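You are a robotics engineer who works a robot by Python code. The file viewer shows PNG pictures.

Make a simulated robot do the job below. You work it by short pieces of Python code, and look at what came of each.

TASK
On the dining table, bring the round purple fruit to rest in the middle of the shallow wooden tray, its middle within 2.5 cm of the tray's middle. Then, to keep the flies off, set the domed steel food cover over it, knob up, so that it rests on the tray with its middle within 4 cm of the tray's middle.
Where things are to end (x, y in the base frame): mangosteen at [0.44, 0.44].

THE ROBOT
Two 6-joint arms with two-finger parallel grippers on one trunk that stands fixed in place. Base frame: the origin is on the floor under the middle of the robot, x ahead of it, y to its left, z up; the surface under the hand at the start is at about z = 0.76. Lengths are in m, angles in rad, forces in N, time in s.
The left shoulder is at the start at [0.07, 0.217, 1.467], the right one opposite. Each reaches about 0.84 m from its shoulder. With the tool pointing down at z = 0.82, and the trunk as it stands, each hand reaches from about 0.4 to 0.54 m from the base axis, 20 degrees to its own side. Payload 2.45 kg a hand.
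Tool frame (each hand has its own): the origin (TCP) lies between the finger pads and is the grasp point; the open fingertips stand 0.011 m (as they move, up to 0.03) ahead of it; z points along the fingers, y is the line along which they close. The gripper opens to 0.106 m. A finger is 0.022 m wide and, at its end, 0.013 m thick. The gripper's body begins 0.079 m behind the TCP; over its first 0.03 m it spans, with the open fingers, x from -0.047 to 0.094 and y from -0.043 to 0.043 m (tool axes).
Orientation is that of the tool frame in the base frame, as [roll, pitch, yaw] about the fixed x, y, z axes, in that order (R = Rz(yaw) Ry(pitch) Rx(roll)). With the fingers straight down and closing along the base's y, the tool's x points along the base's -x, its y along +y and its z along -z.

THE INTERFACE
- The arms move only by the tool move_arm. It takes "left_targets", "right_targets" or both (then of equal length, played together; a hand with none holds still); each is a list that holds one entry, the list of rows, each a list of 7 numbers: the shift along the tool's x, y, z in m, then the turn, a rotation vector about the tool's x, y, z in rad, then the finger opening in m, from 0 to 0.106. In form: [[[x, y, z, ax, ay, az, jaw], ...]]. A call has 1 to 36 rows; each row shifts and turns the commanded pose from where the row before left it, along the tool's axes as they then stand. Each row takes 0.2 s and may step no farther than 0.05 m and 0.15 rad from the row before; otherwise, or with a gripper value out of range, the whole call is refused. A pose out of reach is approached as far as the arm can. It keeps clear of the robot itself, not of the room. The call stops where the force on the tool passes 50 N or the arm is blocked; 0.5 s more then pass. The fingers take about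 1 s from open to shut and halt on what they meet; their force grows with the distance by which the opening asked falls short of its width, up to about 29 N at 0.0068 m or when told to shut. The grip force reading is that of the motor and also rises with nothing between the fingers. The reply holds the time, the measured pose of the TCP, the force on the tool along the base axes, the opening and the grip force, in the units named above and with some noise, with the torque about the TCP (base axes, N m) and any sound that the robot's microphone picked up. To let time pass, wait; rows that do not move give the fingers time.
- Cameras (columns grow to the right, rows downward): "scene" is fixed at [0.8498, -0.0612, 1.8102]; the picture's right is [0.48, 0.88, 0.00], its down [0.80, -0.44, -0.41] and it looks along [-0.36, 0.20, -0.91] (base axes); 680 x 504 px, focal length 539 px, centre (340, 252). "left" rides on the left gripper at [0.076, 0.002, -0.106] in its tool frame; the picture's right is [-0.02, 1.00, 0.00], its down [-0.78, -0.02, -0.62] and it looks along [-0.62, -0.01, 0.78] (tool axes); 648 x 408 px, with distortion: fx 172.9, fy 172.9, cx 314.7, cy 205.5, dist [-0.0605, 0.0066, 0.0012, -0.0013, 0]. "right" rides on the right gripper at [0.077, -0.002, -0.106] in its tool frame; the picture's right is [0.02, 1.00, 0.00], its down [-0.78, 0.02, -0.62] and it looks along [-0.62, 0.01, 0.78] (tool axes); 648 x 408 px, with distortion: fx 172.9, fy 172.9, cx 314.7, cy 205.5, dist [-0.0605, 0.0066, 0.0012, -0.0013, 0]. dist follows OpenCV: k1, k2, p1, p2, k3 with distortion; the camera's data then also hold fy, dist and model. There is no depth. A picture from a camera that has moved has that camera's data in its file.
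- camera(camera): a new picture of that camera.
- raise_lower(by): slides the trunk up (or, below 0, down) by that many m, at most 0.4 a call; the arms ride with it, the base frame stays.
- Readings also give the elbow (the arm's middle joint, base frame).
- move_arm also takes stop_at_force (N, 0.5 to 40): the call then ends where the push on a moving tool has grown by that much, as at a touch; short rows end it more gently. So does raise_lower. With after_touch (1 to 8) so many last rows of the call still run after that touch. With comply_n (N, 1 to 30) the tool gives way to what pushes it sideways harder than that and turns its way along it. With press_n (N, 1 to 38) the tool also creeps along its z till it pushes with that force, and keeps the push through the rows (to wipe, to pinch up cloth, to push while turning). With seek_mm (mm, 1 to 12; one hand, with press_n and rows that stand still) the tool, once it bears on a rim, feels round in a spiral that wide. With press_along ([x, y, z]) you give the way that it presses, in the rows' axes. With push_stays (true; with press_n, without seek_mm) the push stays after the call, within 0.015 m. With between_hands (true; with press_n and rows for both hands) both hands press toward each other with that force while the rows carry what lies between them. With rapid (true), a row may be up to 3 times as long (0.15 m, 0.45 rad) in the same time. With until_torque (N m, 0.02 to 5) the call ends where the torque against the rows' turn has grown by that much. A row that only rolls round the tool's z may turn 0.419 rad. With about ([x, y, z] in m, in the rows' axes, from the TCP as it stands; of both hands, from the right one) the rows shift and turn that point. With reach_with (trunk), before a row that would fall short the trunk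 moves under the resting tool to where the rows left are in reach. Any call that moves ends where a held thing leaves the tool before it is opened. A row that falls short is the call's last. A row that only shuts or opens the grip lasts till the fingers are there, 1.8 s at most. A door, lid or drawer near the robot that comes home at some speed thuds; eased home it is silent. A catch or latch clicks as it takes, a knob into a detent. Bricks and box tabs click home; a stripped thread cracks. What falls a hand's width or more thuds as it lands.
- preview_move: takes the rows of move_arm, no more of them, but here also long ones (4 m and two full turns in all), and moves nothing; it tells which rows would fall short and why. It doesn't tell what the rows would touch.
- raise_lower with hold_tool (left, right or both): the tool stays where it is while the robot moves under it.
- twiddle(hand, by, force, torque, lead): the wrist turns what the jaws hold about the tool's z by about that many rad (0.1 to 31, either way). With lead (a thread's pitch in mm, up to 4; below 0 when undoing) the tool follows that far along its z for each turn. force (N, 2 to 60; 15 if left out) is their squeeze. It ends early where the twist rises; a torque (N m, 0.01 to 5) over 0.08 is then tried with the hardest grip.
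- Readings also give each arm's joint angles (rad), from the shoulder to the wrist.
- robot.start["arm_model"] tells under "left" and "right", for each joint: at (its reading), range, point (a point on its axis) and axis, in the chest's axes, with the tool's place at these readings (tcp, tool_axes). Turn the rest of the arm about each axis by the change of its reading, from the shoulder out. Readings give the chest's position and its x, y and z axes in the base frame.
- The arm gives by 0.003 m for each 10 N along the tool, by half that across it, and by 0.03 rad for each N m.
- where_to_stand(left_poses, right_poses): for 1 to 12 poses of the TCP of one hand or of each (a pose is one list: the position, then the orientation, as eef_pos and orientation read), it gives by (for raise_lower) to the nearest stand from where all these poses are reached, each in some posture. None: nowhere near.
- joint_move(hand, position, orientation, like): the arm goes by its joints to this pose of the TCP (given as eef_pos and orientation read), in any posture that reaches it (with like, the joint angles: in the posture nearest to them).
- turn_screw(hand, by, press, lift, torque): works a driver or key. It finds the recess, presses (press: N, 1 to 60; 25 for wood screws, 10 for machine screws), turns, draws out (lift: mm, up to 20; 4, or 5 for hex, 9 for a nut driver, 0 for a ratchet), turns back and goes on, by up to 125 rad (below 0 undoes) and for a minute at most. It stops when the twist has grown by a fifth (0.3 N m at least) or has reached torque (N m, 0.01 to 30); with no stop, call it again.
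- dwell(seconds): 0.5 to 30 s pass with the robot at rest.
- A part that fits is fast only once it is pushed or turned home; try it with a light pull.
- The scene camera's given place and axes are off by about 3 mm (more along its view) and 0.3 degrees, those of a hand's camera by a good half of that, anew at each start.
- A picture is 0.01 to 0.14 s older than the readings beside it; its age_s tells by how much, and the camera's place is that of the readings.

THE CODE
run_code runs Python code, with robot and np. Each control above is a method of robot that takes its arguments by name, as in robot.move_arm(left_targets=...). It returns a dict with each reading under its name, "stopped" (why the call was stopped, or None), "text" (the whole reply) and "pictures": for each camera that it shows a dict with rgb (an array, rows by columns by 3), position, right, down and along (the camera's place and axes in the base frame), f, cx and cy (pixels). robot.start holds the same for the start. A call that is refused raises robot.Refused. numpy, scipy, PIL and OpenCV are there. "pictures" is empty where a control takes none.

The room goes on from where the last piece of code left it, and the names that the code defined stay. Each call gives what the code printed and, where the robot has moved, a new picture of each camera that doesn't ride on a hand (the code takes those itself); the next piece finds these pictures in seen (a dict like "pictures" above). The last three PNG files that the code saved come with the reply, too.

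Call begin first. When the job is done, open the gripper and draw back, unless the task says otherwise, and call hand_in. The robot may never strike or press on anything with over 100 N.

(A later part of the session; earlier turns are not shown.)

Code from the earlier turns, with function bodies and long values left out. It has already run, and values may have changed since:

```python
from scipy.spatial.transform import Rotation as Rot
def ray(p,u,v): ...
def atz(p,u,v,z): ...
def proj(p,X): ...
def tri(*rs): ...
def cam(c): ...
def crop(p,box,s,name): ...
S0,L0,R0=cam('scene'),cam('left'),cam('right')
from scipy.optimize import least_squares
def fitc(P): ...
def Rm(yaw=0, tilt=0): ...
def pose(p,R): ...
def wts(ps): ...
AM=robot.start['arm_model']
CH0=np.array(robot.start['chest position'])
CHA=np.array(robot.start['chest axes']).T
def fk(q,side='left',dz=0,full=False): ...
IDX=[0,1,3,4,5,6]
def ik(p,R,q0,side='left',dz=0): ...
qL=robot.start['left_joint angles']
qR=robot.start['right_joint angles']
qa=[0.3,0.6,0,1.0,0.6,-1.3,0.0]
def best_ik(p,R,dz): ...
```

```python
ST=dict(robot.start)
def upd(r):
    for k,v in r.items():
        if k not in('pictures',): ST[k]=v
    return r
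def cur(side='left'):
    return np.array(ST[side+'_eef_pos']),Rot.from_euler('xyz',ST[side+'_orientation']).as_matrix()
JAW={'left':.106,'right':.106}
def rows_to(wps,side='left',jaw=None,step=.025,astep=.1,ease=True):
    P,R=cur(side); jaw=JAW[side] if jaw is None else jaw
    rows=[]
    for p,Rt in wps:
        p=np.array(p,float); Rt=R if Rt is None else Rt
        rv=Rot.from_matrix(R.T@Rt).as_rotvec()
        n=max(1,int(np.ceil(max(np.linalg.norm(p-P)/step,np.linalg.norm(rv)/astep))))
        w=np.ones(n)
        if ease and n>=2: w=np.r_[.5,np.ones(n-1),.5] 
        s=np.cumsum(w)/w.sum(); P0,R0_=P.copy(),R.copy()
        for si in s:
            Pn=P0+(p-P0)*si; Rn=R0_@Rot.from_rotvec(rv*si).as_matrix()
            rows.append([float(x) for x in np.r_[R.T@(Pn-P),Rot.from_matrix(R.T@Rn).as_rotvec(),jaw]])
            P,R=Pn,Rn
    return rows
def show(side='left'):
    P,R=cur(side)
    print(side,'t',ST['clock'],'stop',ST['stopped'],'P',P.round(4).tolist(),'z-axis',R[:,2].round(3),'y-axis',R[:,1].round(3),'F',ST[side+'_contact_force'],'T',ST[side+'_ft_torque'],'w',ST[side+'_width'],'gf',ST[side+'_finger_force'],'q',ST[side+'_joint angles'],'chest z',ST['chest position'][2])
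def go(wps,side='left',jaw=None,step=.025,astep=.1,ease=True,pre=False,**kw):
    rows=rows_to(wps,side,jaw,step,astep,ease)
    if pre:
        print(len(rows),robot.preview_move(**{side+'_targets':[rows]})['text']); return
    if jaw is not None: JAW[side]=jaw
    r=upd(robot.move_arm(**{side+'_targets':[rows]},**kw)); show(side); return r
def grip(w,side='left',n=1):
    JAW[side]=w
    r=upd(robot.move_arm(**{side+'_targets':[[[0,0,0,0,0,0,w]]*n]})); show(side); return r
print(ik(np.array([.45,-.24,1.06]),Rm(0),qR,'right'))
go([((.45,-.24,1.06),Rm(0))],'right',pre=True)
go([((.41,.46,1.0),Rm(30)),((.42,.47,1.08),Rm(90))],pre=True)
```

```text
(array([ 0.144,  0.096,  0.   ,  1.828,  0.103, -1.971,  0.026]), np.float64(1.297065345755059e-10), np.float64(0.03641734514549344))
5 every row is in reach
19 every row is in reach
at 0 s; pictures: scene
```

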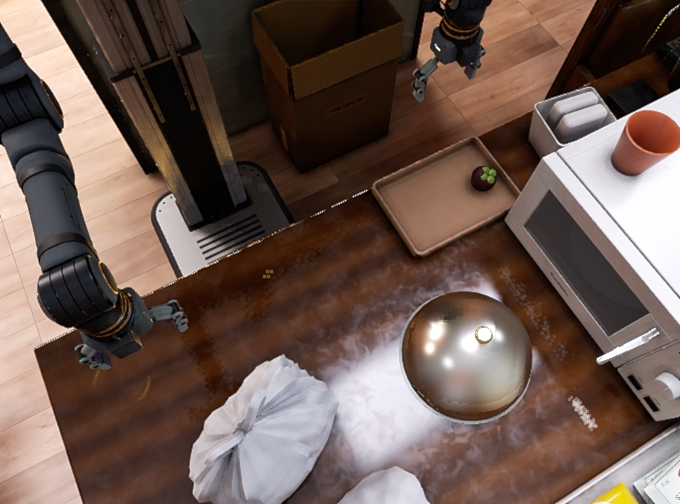

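```python
go([((.45,-.24,1.05),Rm(0))],'right')
go([((.41,.46,1.0),Rm(30)),((.42,.47,1.08),Rm(90))])
L1=cam('left')
upd(robot.raise_lower(by=-.15)); show(); show('right')
L2=cam('left'); crop(L2,(0,0,648,408),2,'b.png'); crop(L1,(0,0,648,408),2,'a.png')
```

```text
right t 1.8 stop None P [0.4507, -0.2385, 1.0501] z-axis [-0.003 -0.003 -1.   ] y-axis [-0.     1.    -0.003] F [0.3, 0.2, -0.3] T [0.0, 0.01, -0.02] w 0.1059 gf 0.1 q [0.129, 0.094, 0.0, 1.822, 0.099, -1.95, 0.024] chest z 1.4671
left t 6.9 stop None P [0.4178, 0.4704, 1.0815] z-axis [ 0.002  0.003 -1.   ] y-axis [-1.     0.001 -0.002] F [0.1, 0.0, -0.2] T [0.0, 0.0, -0.01] w 0.1058 gf 0.1 q [-0.049, 1.037, 0.0, 1.679, 1.033, -1.574, 1.662] chest z 1.4671
left t 9.3 stop None P [0.4175, 0.4699, 0.9344] z-axis [ 0.     0.001 -1.   ] y-axis [-1.     0.003 -0.   ] F [-0.3, -0.1, 0.1] T [0.0, 0.03, 0.03] w 0.1058 gf 0.1 q [-0.051, 1.038, 0.0, 1.679, 1.035, -1.573, 1.662] chest z 1.3176
right t 9.3 stop None P [0.449, -0.2389, 0.9015] z-axis [ 0.003  0.002 -1.   ] y-axis [-0.     1.     0.002] F [-0.4, 0.1, -0.4] T [0.03, -0.01, 0.0] w 0.1059 gf 0.0 q [0.124, 0.103, 0.0, 1.824, 0.115, -1.943, 0.03] chest z 1.3176
at 9 s; pictures: scene, b.png, a.png
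```

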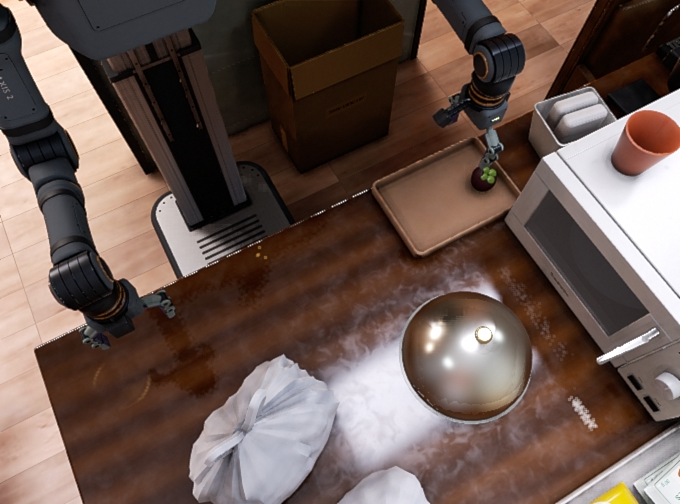

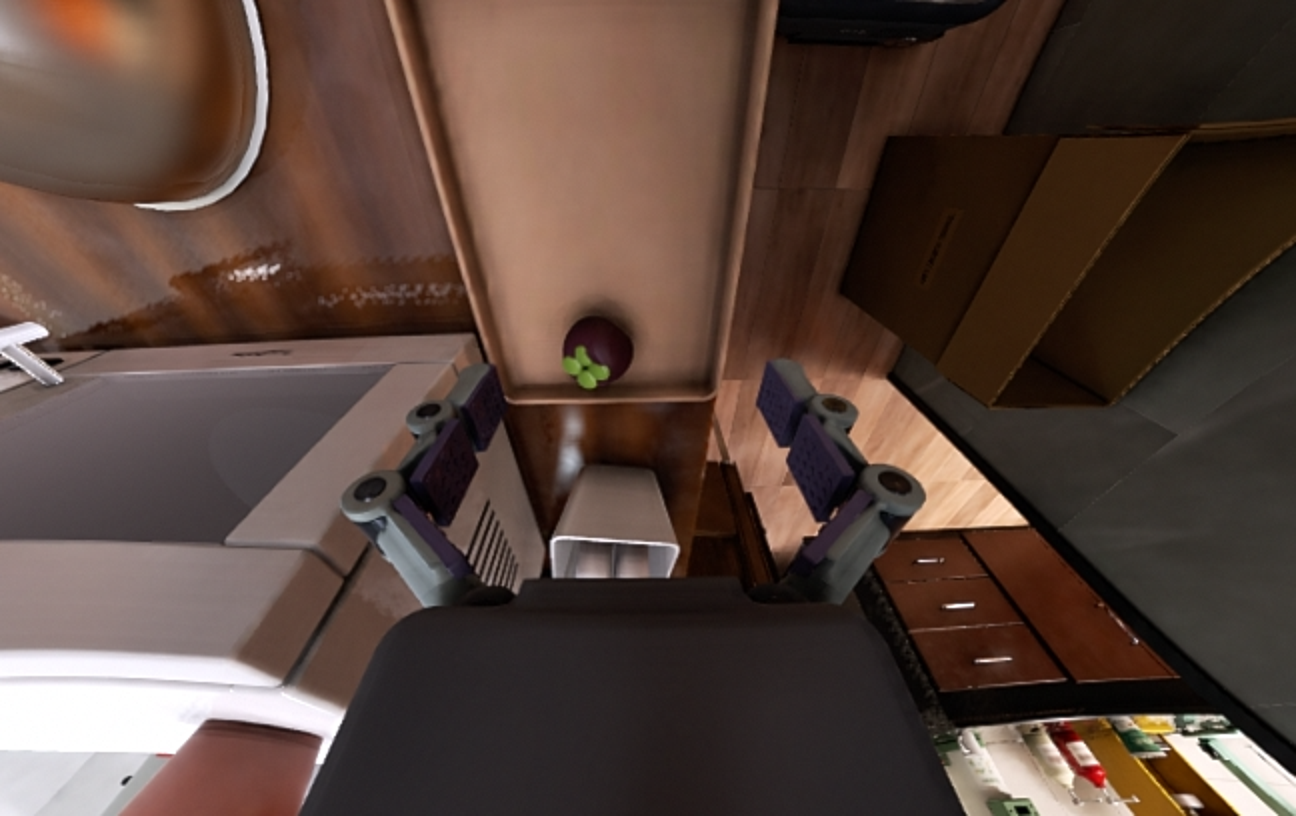

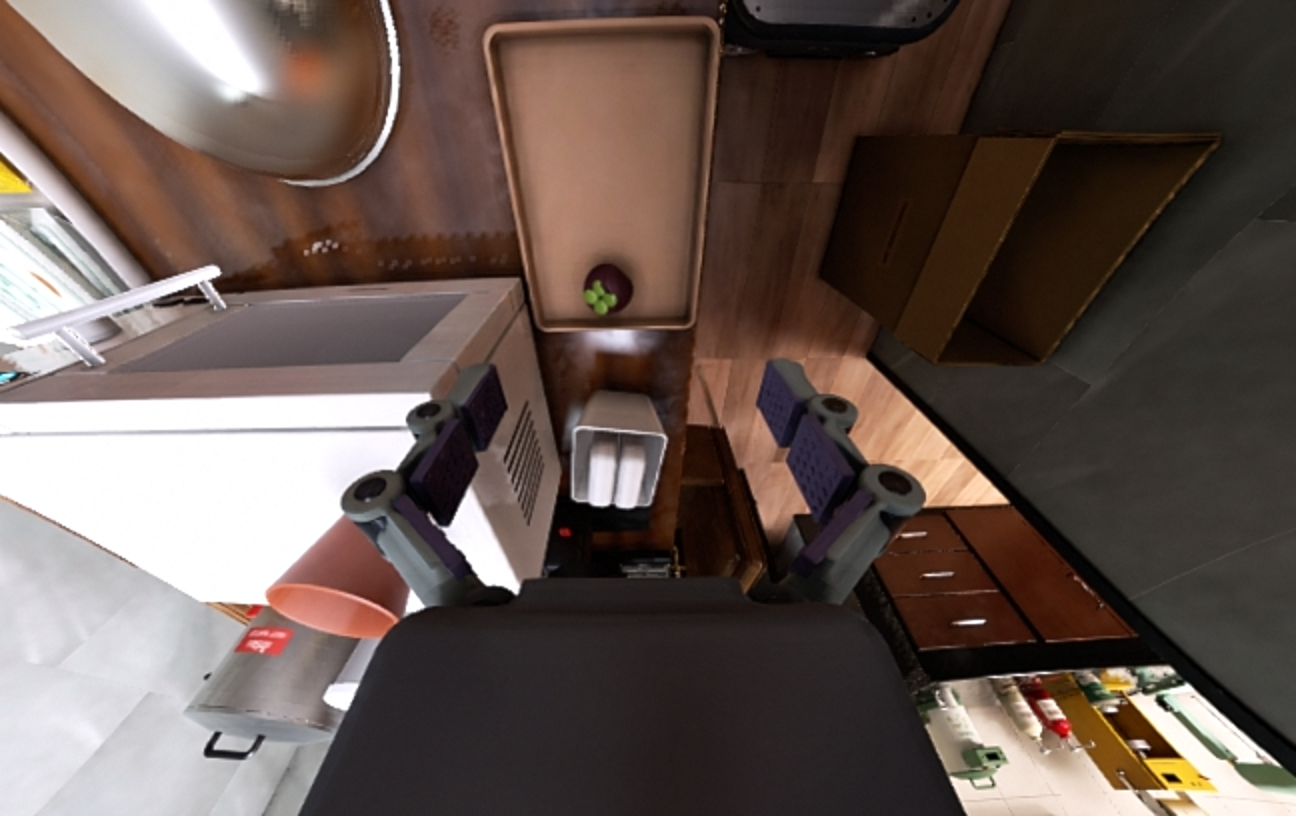

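```python
print('fruit',tri(ray(L0,342.1,194),ray(L1,303.8,143.8),ray(L2,299,175)),tri(ray(S0,483.3,178.3),ray(L0,342.1,194),ray(L1,303.8,143.8),ray(L2,299,175)))
print('mw corner bottom',tri(ray(L0,333.5,226),ray(L1,260,139),ray(L2,237,167)))
for z in (.785,.79,.795):
    print(z,[atz(L1,u/2-.25,v/2-.25,z)[:2] for u,v in [(486,50),(510,190),(534,315),(615,329),(696,310),(709,180),(718,40),(600,25)]])
    print(z,[atz(L2,u/2-.25,v/2-.25,z)[:2] for u,v in [(390,5),(445,200),(500,385),(610,402),(717,385),(745,200),(775,5)]])
go([((.441,.524,.875),Rm(90))],jaw=.085)
L3=cam('left'); crop(L3,(160,60,480,320),4,'a.png')
```

```text
fruit (array([0.444, 0.527, 0.793]), [0.0001, 0.0001, 0.0001]) (array([0.443, 0.525, 0.794]), [0.004, 0.0014, 0.0015, 0.0011])
mw corner bottom (array([0.543, 0.513, 0.788]), [0.0007, 0.0011, 0.0017])
0.785 [array([0.536, 0.319]), array([0.537, 0.426]), array([0.538, 0.56 ]), array([0.439, 0.581]), array([0.339, 0.558]), array([0.337, 0.422]), array([0.339, 0.318]), array([0.438, 0.307])]
0.785 [array([0.536, 0.327]), array([0.535, 0.418]), array([0.535, 0.563]), array([0.438, 0.584]), array([0.343, 0.567]), array([0.342, 0.424]), array([0.34 , 0.334])]
0.79 [array([0.534, 0.32 ]), array([0.536, 0.425]), array([0.536, 0.558]), array([0.438, 0.579]), array([0.34 , 0.556]), array([0.338, 0.422]), array([0.34 , 0.319]), array([0.437, 0.308])]
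0.79 [array([0.533, 0.329]), array([0.533, 0.418]), array([0.532, 0.559]), array([0.438, 0.58 ]), array([0.344, 0.564]), array([0.344, 0.423]), array([0.341, 0.335])]
0.795 [array([0.533, 0.32 ]), array([0.534, 0.425]), array([0.534, 0.556]), array([0.438, 0.577]), array([0.341, 0.554]), array([0.339, 0.421]), array([0.341, 0.32 ]), array([0.437, 0.309])]
0.795 [array([0.531, 0.33 ]), array([0.53 , 0.417]), array([0.53 , 0.556]), array([0.437, 0.576]), array([0.345, 0.561]), array([0.345, 0.423]), array([0.343, 0.336])]
left t 10.8 stop None P [0.4413, 0.5238, 0.8724] z-axis [-0.001 -0.004 -1.   ] y-axis [-1.    -0.005  0.001] F [-1.1, 0.4, -0.3] T [-0.02, 0.02, -0.02] w 0.0849 gf 0.0 q [0.147, 0.834, 0.0, 1.299, 0.826, -1.532, 1.375] chest z 1.3176
at 11 s; pictures: scene, a.png
```

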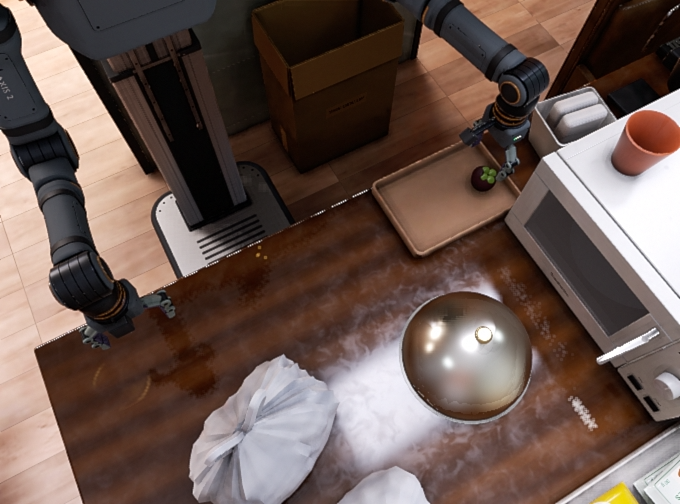

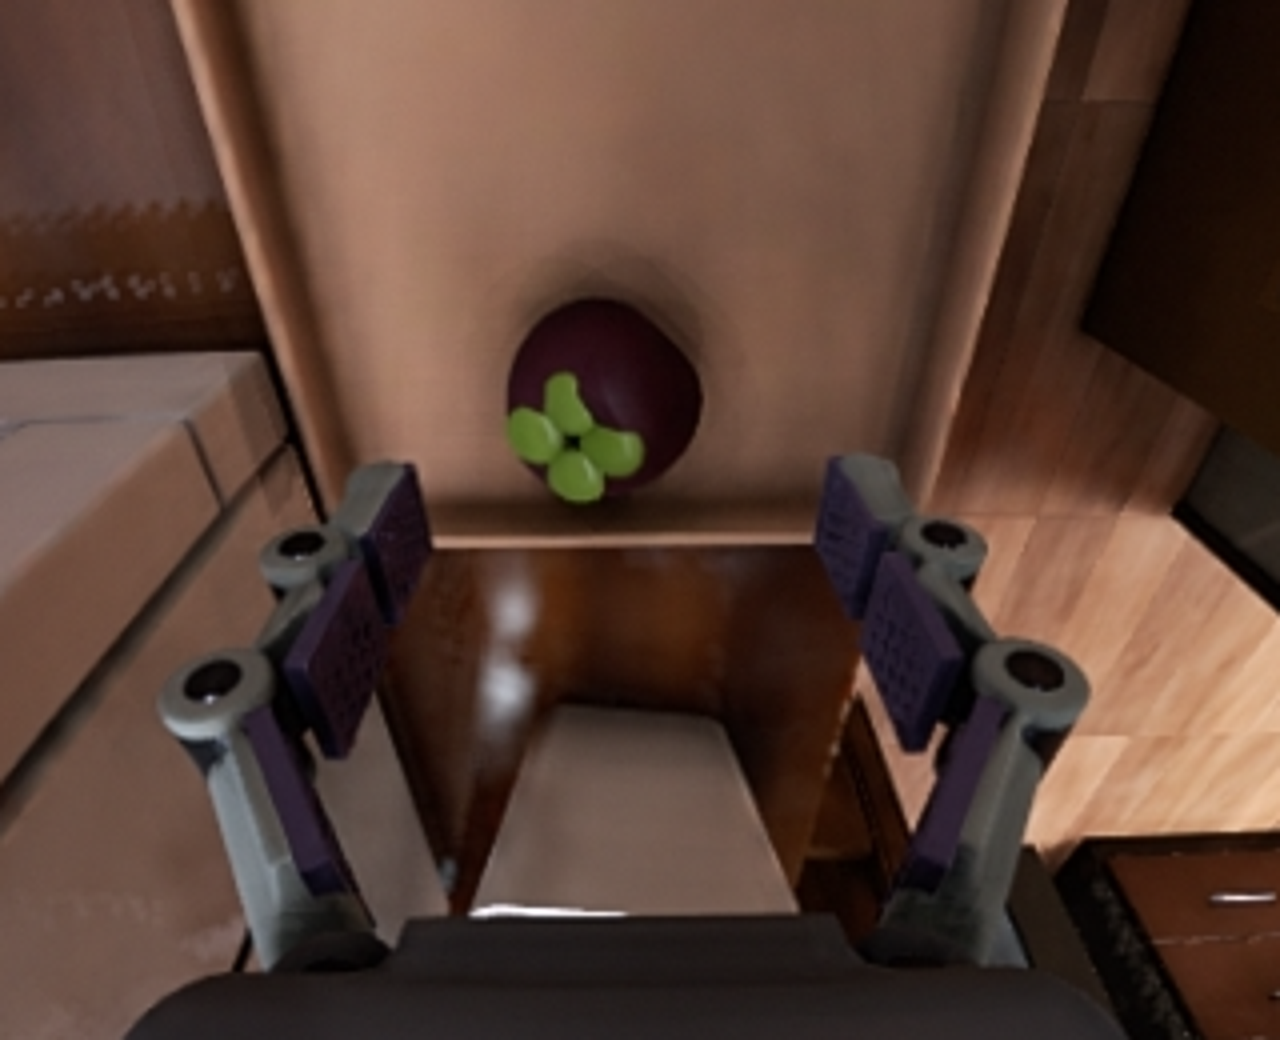

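```python
F,res=tri(ray(L0,342.1,194),ray(L1,303.8,143.8),ray(L2,299,175),ray(L3,310.9,158.9));print(F.tolist(),res)
go([((F[0],F[1],.84),Rm(90))])
go([((F[0],F[1],.803),Rm(90))],step=.01,stop_at_force=5)
L4=cam('left'); crop(L4,(160,60,480,320),4,'a.png')
```

```text
[0.4439, 0.5268, 0.7929] [0.0001, 0.0003, 0.0004, 0.0006]
left t 11.8 stop None P [0.4444, 0.5263, 0.8401] z-axis [ 0.002  0.003 -1.   ] y-axis [-1.     0.004 -0.002] F [0.0, -0.5, 0.5] T [0.0, -0.01, -0.02] w 0.0849 gf 0.1 q [0.182, 0.763, 0.0, 1.189, 0.747, -1.468, 1.306] chest z 1.3176
left t 13.7 stop None P [0.4437, 0.5282, 0.8022] z-axis [-0.002  0.001 -1.   ] y-axis [-1.    -0.005  0.002] F [-0.5, -0.2, -0.8] T [-0.03, 0.02, -0.02] w 0.0849 gf 0.0 q [0.23, 0.691, 0.0, 1.045, 0.679, -1.389, 1.246] chest z 1.3176
at 14 s; pictures: scene, a.png
```

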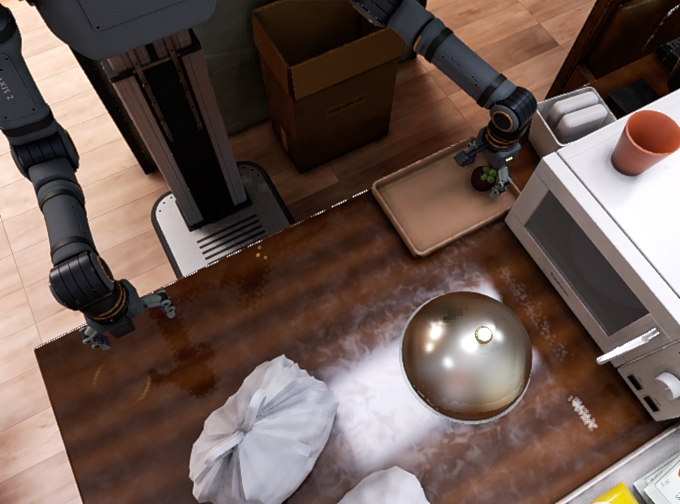

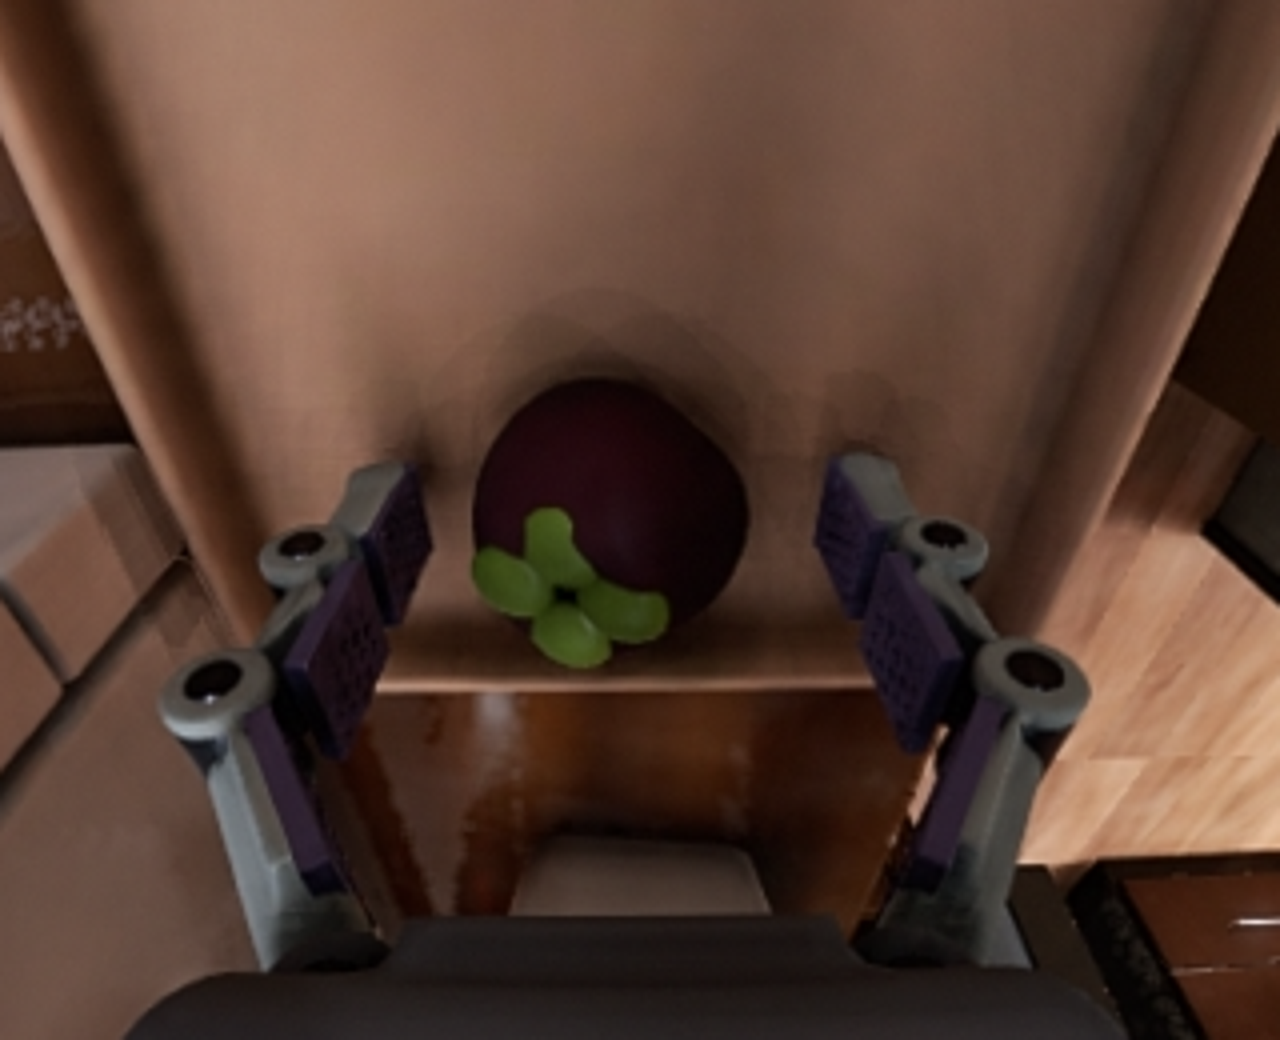

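```python
go([((.4458,.527,.800),Rm(90))],step=.01,stop_at_force=5)
for w in (.062,.056,.052,.0485,.045):
    r=grip(w,n=2)
    if ST['left_finger_force']>8: break
L5=cam('left'); crop(L5,(160,60,480,320),4,'a.png')
```

```text
left t 14.4 stop None P [0.4467, 0.526, 0.8007] z-axis [-0.003  0.001 -1.   ] y-axis [-1.     0.003  0.003] F [0.3, -0.1, 0.9] T [0.04, 0.01, 0.01] w 0.0849 gf 0.0 q [0.244, 0.681, 0.0, 1.028, 0.668, -1.388, 1.23] chest z 1.3182
left t 15.3 stop None P [0.4457, 0.5257, 0.802] z-axis [ 0.005 -0.003 -1.   ] y-axis [-1.     0.003 -0.005] F [-0.3, 0.1, 0.3] T [0.0, 0.0, -0.03] w 0.0619 gf 0.0 q [0.239, 0.688, 0.0, 1.031, 0.682, -1.382, 1.229] chest z 1.3182
left t 16.3 stop None P [0.4459, 0.5258, 0.8016] z-axis [ 0.001 -0.007 -1.   ] y-axis [-1.     0.004 -0.001] F [0.1, -0.4, 0.1] T [-0.01, -0.01, 0.02] w 0.0594 gf 10.9 q [0.243, 0.686, 0.0, 1.026, 0.681, -1.384, 1.225] chest z 1.3182
at 16 s; pictures: scene, a.png
```

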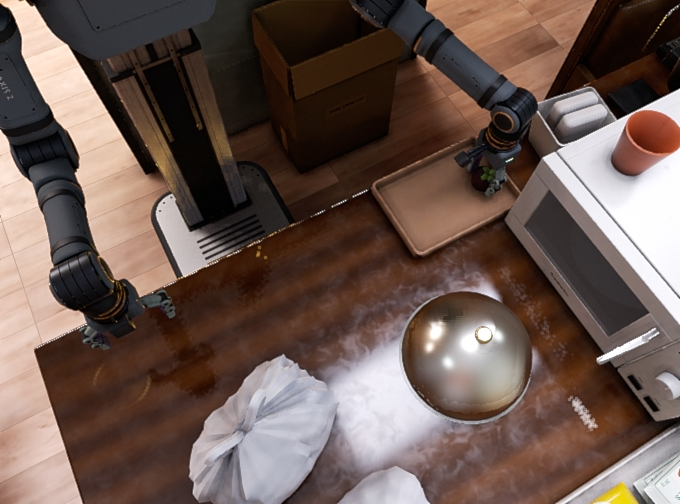

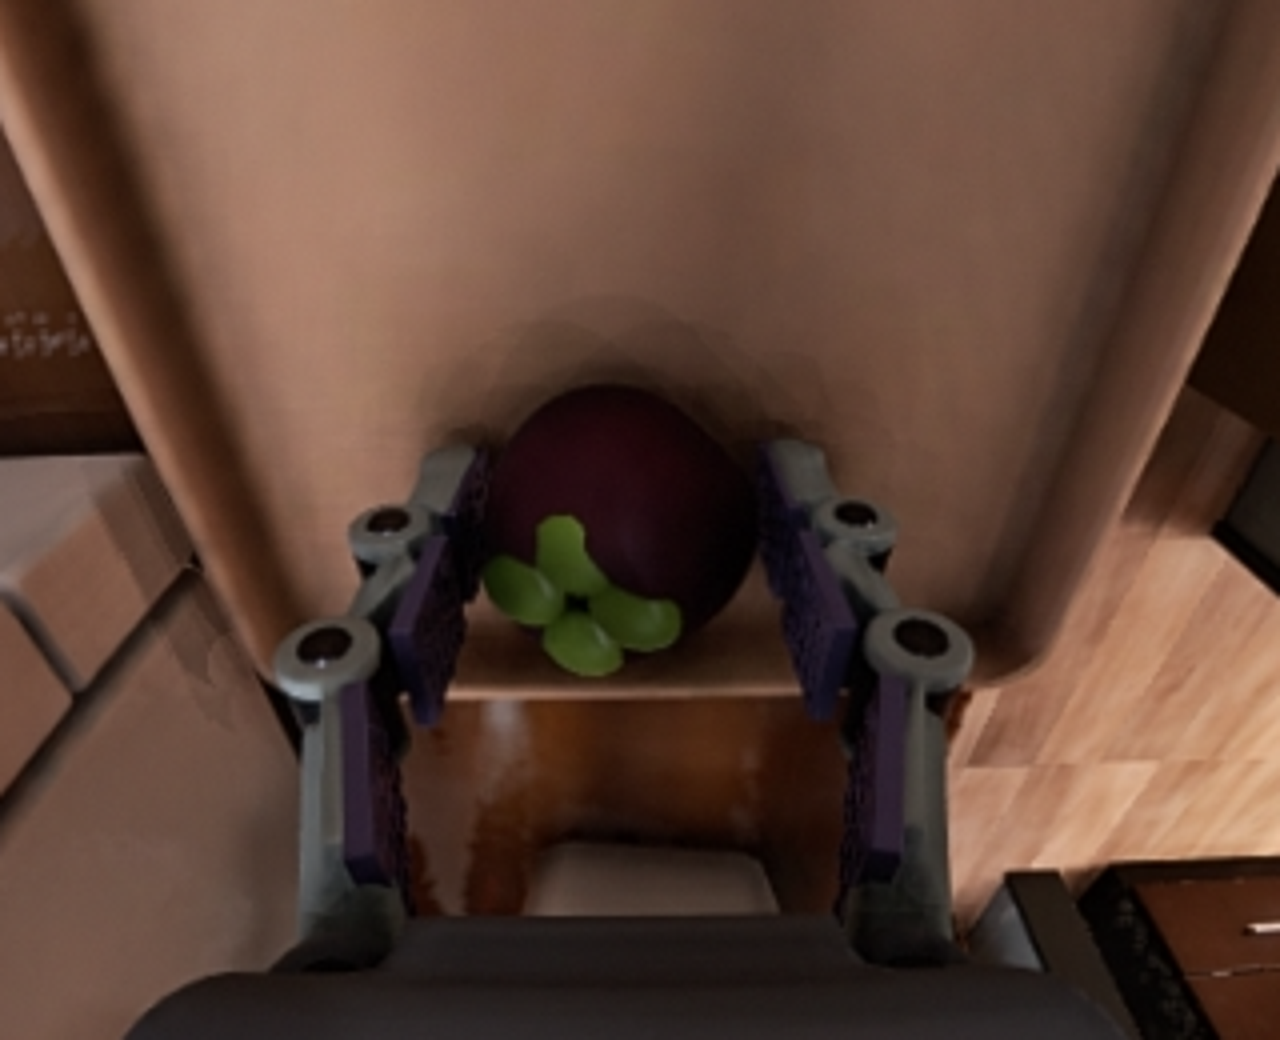

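```python
go([((.4455,.526,.827),Rm(90))],step=.01)
L6=cam('left'); crop(L6,(160,60,480,320),4,'a.png')
```

```text
left t 17.7 stop None P [0.4446, 0.5243, 0.8266] z-axis [-0.002  0.008 -1.   ] y-axis [-1.    -0.006  0.002] F [-0.1, -0.2, -1.4] T [0.0, 0.0, 0.0] w 0.0594 gf 11.6 q [0.202, 0.73, 0.0, 1.138, 0.709, -1.443, 1.293] chest z 1.3182
at 18 s; pictures: scene, a.png
```

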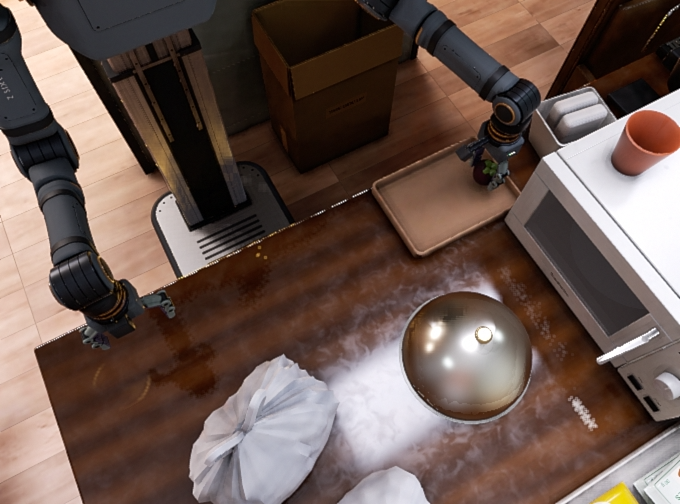

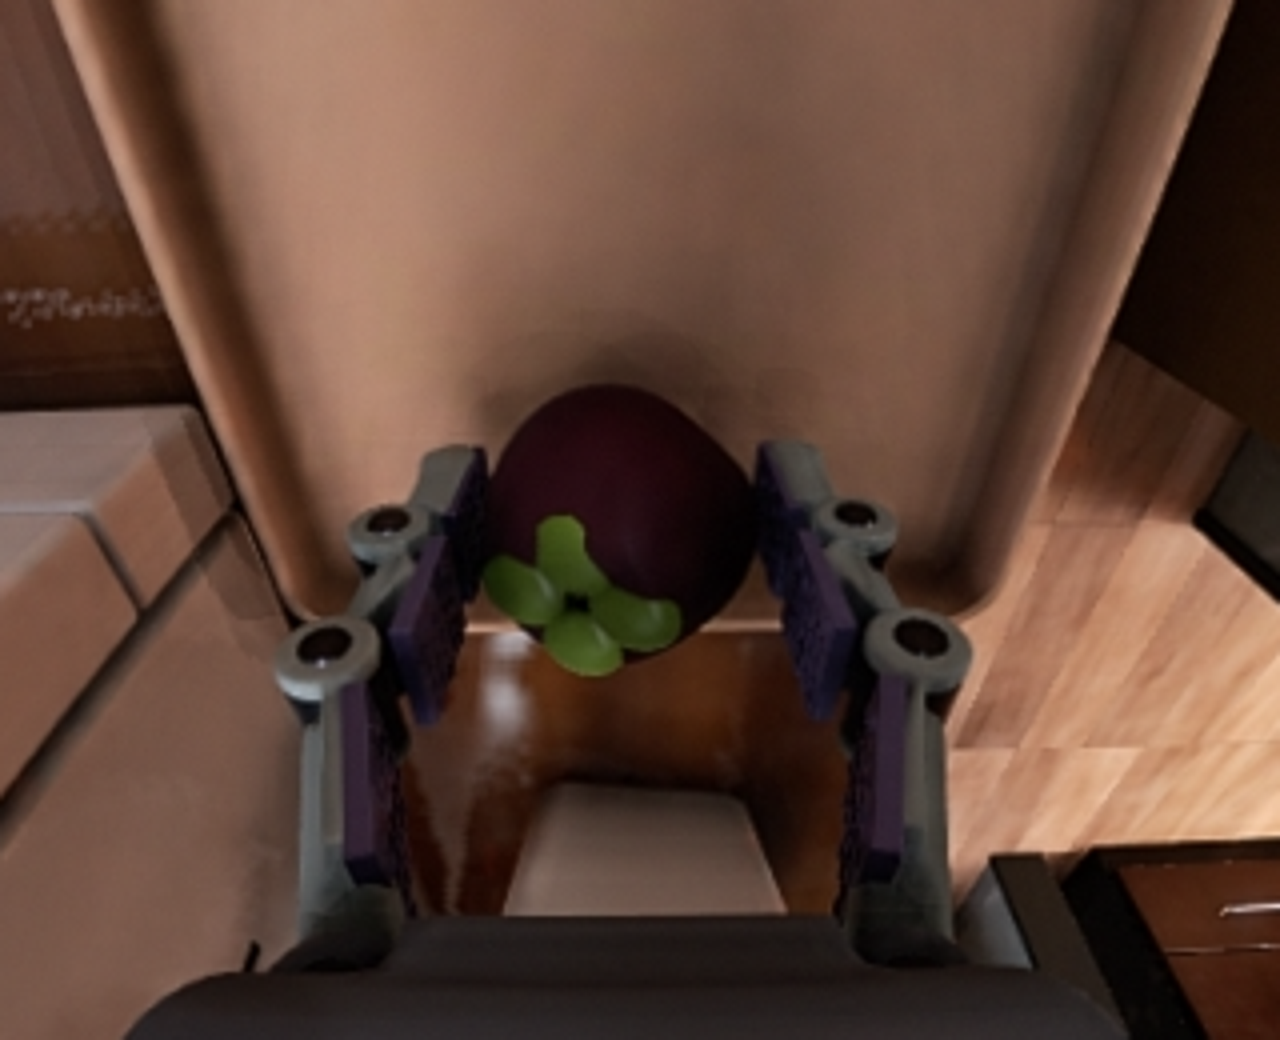

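```python
go([((.439,.440,.825),Rm(90))],step=.015)
go([((.439,.440,.808),Rm(90))],step=.008)
go([((.439,.440,.797),Rm(90))],step=.002,stop_at_force=2.5)
upd(robot.dwell(seconds=.5));show()
L7=cam('left'); crop(L7,(160,60,480,320),4,'a.png')
```

```text
left t 19.6 stop None P [0.4393, 0.4432, 0.8259] z-axis [ 0.003 -0.001 -1.   ] y-axis [-1.     0.002 -0.003] F [0.7, -0.2, -0.6] T [0.01, -0.04, 0.01] w 0.0594 gf 11.6 q [0.08, 0.641, 0.0, 1.414, 0.639, -1.52, 1.473] chest z 1.3182
left t 21.6 stop None P [0.4386, 0.4387, 0.8051] z-axis [ 0.001 -0.001 -1.   ] y-axis [-1.     0.002 -0.001] F [-0.2, 0.1, -1.9] T [0.0, 0.04, 0.0] w 0.0594 gf 11.7 q [0.087, 0.602, 0.0, 1.363, 0.602, -1.484, 1.45] chest z 1.3182
left t 23.4 stop stopped in row 6 (left hand): the force on the tool changed by as much as was asked; the commanded pose now lies on the row's line, as far along as the tool got P [0.44, 0.4411, 0.8013] z-axis [ 0.003 -0.001 -1.   ] y-axis [-1.     0.002 -0.003] F [0.0, -0.3, -0.1] T [0.02, -0.01, 0.03] w 0.0594 gf 11.5 q [0.096, 0.592, 0.0, 1.34, 0.593, -1.47, 1.438] chest z 1.3182
left t 23.9 stop None P [0.44, 0.4412, 0.8014] z-axis [ 0.003 -0.001 -1.   ] y-axis [-1.     0.002 -0.003] F [-0.6, -0.3, -1.3] T [0.0, 0.02, 0.02] w 0.0594 gf 11.6 q [0.096, 0.592, 0.0, 1.34, 0.593, -1.47, 1.438] chest z 1.3182
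at 24 s; pictures: scene, a.png
```

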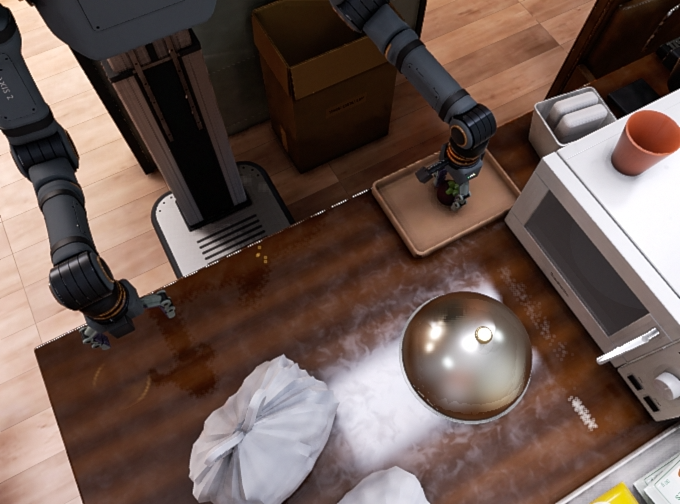

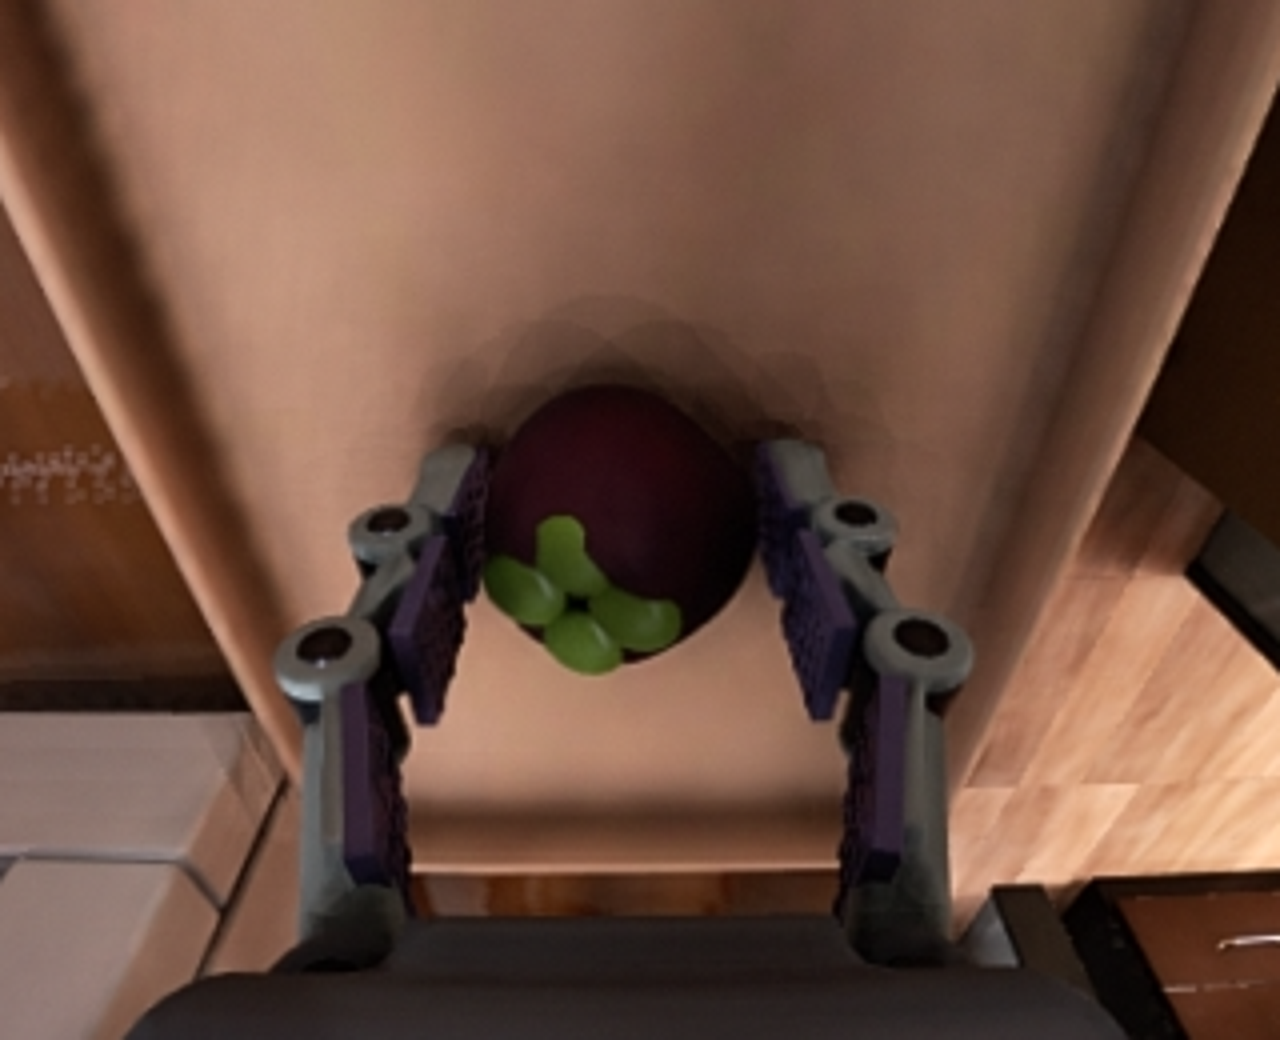

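```python
grip(.062,n=3); grip(.068,n=2); grip(.085,n=2)
upd(robot.dwell(seconds=1))
L8=cam('left'); crop(L8,(160,60,480,320),4,'a.png')
```

```text
left t 24.8 stop None P [0.4407, 0.4406, 0.8019] z-axis [ 0.001 -0.001 -1.   ] y-axis [-1.     0.002 -0.001] F [0.9, 0.3, 0.5] T [0.01, 0.03, 0.0] w 0.062 gf 0.1 q [0.099, 0.59, 0.0, 1.337, 0.592, -1.471, 1.436] chest z 1.3182
left t 25.6 stop None P [0.4402, 0.4409, 0.8015] z-axis [ 0.001 -0.003 -1.   ] y-axis [-1.     0.002 -0.001] F [0.5, -0.3, 0.5] T [-0.02, 0.02, -0.01] w 0.0681 gf 0.0 q [0.099, 0.59, 0.0, 1.335, 0.593, -1.471, 1.436] chest z 1.3182
left t 26.4 stop None P [0.4402, 0.441, 0.8019] z-axis [ 0.001 -0.003 -1.   ] y-axis [-1.     0.003 -0.001] F [-0.1, -0.1, 0.0] T [-0.04, -0.04, 0.0] w 0.0852 gf 0.1 q [0.099, 0.592, 0.0, 1.335, 0.595, -1.473, 1.435] chest z 1.3182
at 27 s; pictures: scene, a.png
```

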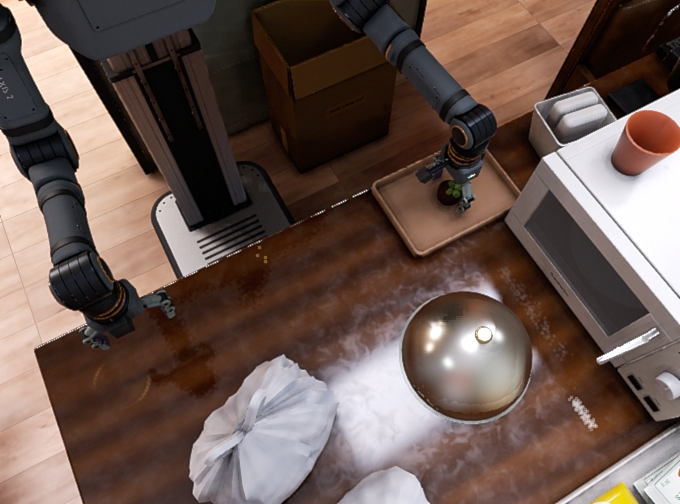

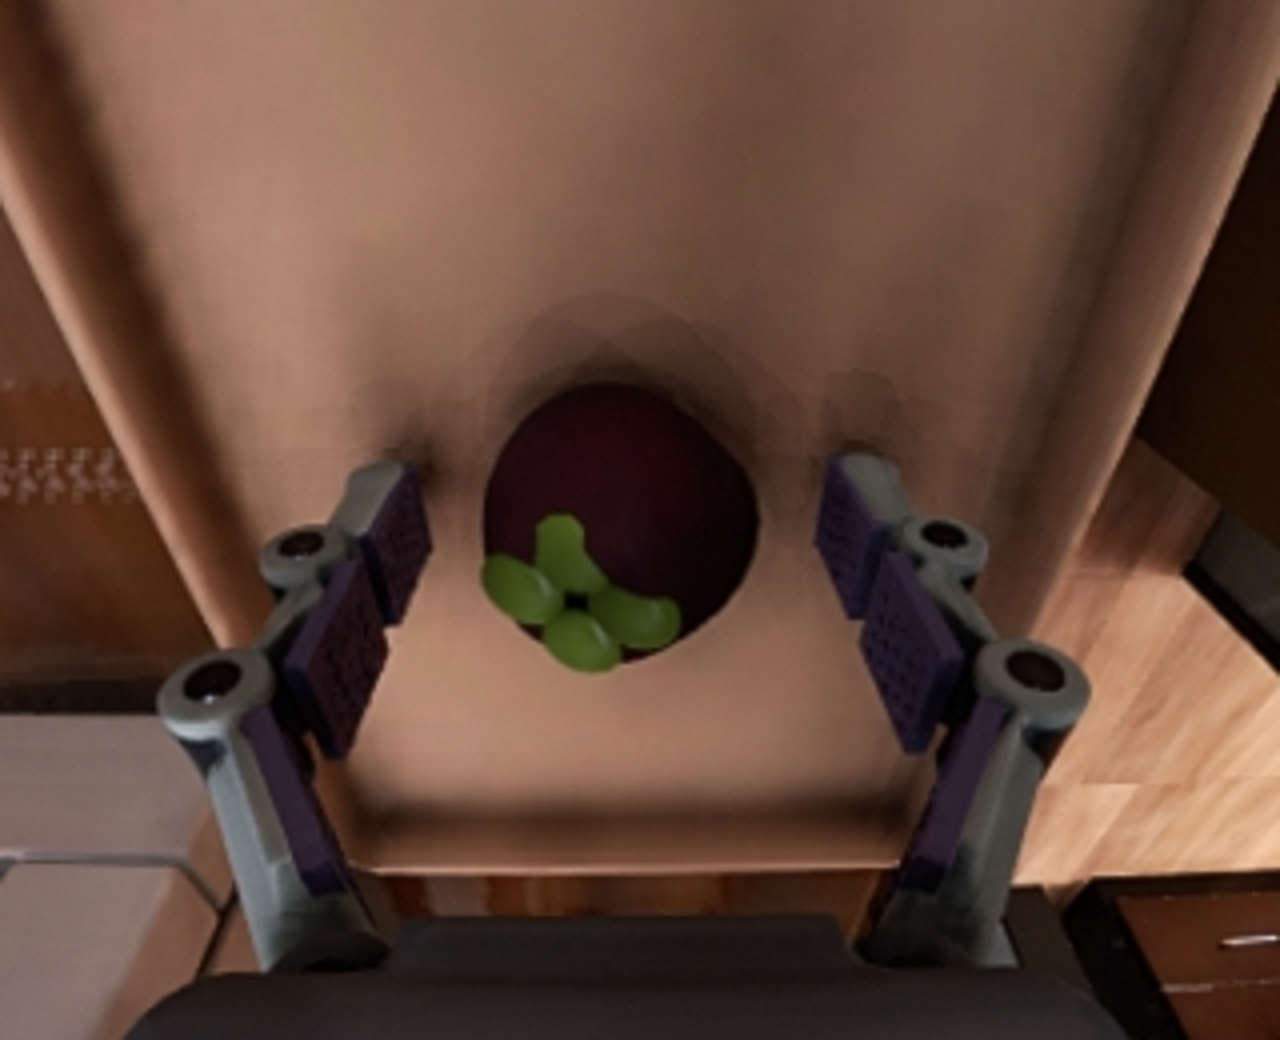

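```python
go([((.44,.441,.88),Rm(90))],step=.02)
La=cam('left')
go([((.46,.42,.98),Rm(60,15)),((.50,.36,1.04),Rm(35,28))])
upd(robot.raise_lower(by=-.05)); show(); show('right')
Lb=cam('left'); crop(La,(0,0,648,408),2,'a.png');crop(Lb,(0,0,648,408),2,'b.png')
go([((.60,.27,.99),Rm(5,28)),((.70,.272,.99),Rm(5,28)),((.748,.276,.905),Rm(5,28))],pre=True)
```

```text
left t 28.9 stop None P [0.4394, 0.4403, 0.8784] z-axis [ 0.001 -0.002 -1.   ] y-axis [-1.    -0.006 -0.001] F [1.6, 0.3, -0.3] T [-0.01, -0.01, -0.04] w 0.085 gf 0.1 q [0.063, 0.744, 0.0, 1.564, 0.745, -1.625, 1.571] chest z 1.3182
left t 32.6 stop None P [0.5008, 0.3587, 1.0379] z-axis [ 0.39   0.274 -0.879] y-axis [-0.571  0.821  0.002] F [-1.0, 0.2, -0.1] T [-0.01, -0.01, 0.01] w 0.0852 gf 0.0 q [0.162, 0.527, 0.0, 2.091, 0.239, -1.829, 0.742] chest z 1.317
left t 33.8 stop None P [0.4995, 0.3598, 0.9894] z-axis [ 0.385  0.275 -0.881] y-axis [-0.573  0.82   0.005] F [0.1, -0.4, -0.1] T [0.0, 0.01, -0.03] w 0.0852 gf 0.1 q [0.162, 0.524, 0.0, 2.089, 0.237, -1.829, 0.74] chest z 1.2688
right t 33.8 stop None P [0.4485, -0.2395, 0.8509] z-axis [ 0.003  0.004 -1.   ] y-axis [-0.     1.     0.004] F [0.7, 0.2, -0.1] T [-0.02, 0.0, 0.01] w 0.1059 gf 0.1 q [0.122, 0.103, 0.0, 1.822, 0.115, -1.939, 0.03] chest z 1.2688
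18 every row is in reach
at 34 s; pictures: scene, a.png, b.png
```

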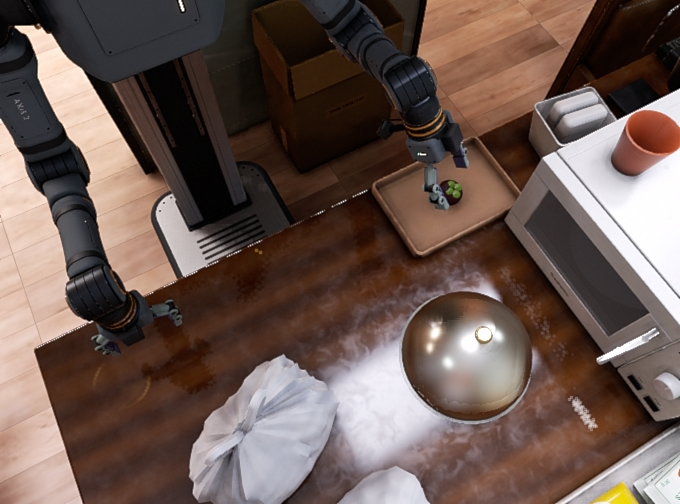

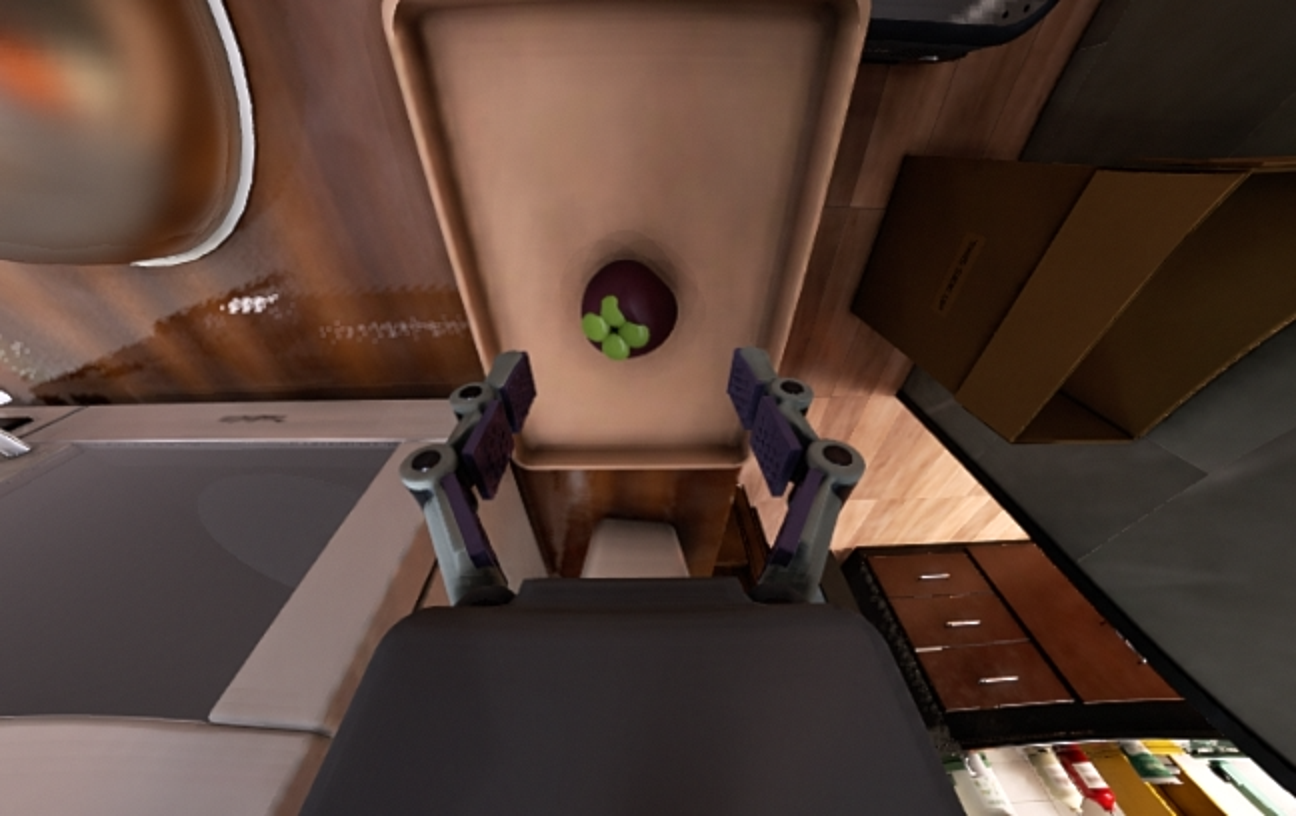

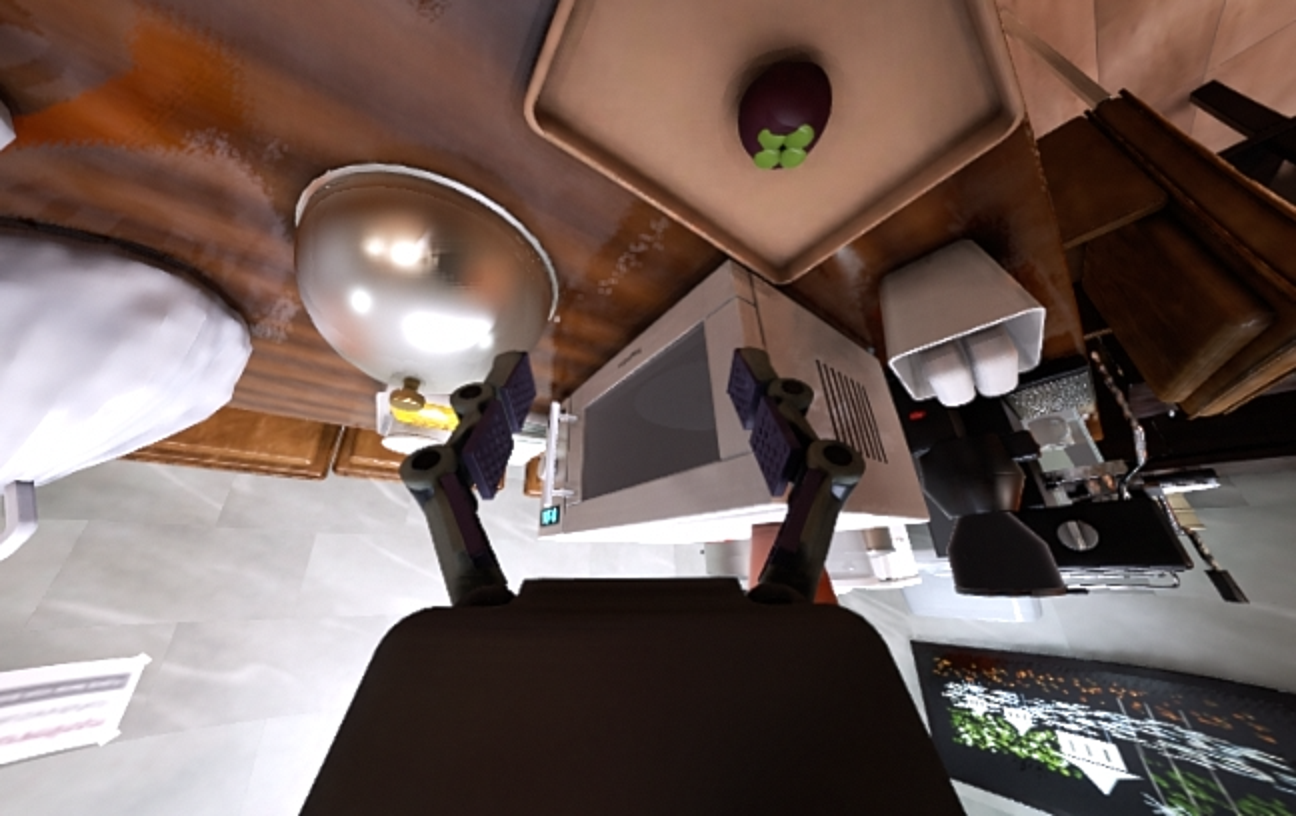

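```python
print('fruit',tri(ray(La,314.5,154),ray(Lb,392,56),ray(L8,160+622/4-.4,60+523/4-.4)))
go([((.62,.28,.98),Rm(5,28))])
Lc=cam('left')
go([((.70,.272,.965),Rm(5,28))],jaw=.07)
Ld=cam('left')
crop(Lb,(170,170,240,230),12,'a.png');crop(Lc,(240,140,400,270),7,'b.png');crop(Ld,(240,120,400,250),7,'c.png')
```

```text
fruit (array([0.44 , 0.441, 0.792]), [0.0004, 0.0009, 0.001])
left t 35.8 stop None P [0.6194, 0.277, 0.9773] z-axis [ 0.469  0.036 -0.882] y-axis [-0.087  0.996 -0.006] F [0.4, -0.7, 0.3] T [0.01, -0.02, 0.01] w 0.0852 gf 0.1 q [0.466, 0.182, 0.0, 1.679, 0.147, -1.653, 0.096] chest z 1.2686
left t 37.4 stop None P [0.6996, 0.2733, 0.9675] z-axis [ 0.468  0.043 -0.883] y-axis [-0.088  0.996  0.002] F [0.0, -0.2, -1.0] T [-0.01, -0.04, 0.0] w 0.07 gf 0.1 q [0.717, 0.108, 0.0, 1.244, 0.063, -1.471, 0.045] chest z 1.2686
at 37 s; pictures: scene, a.png, b.png, c.png
```

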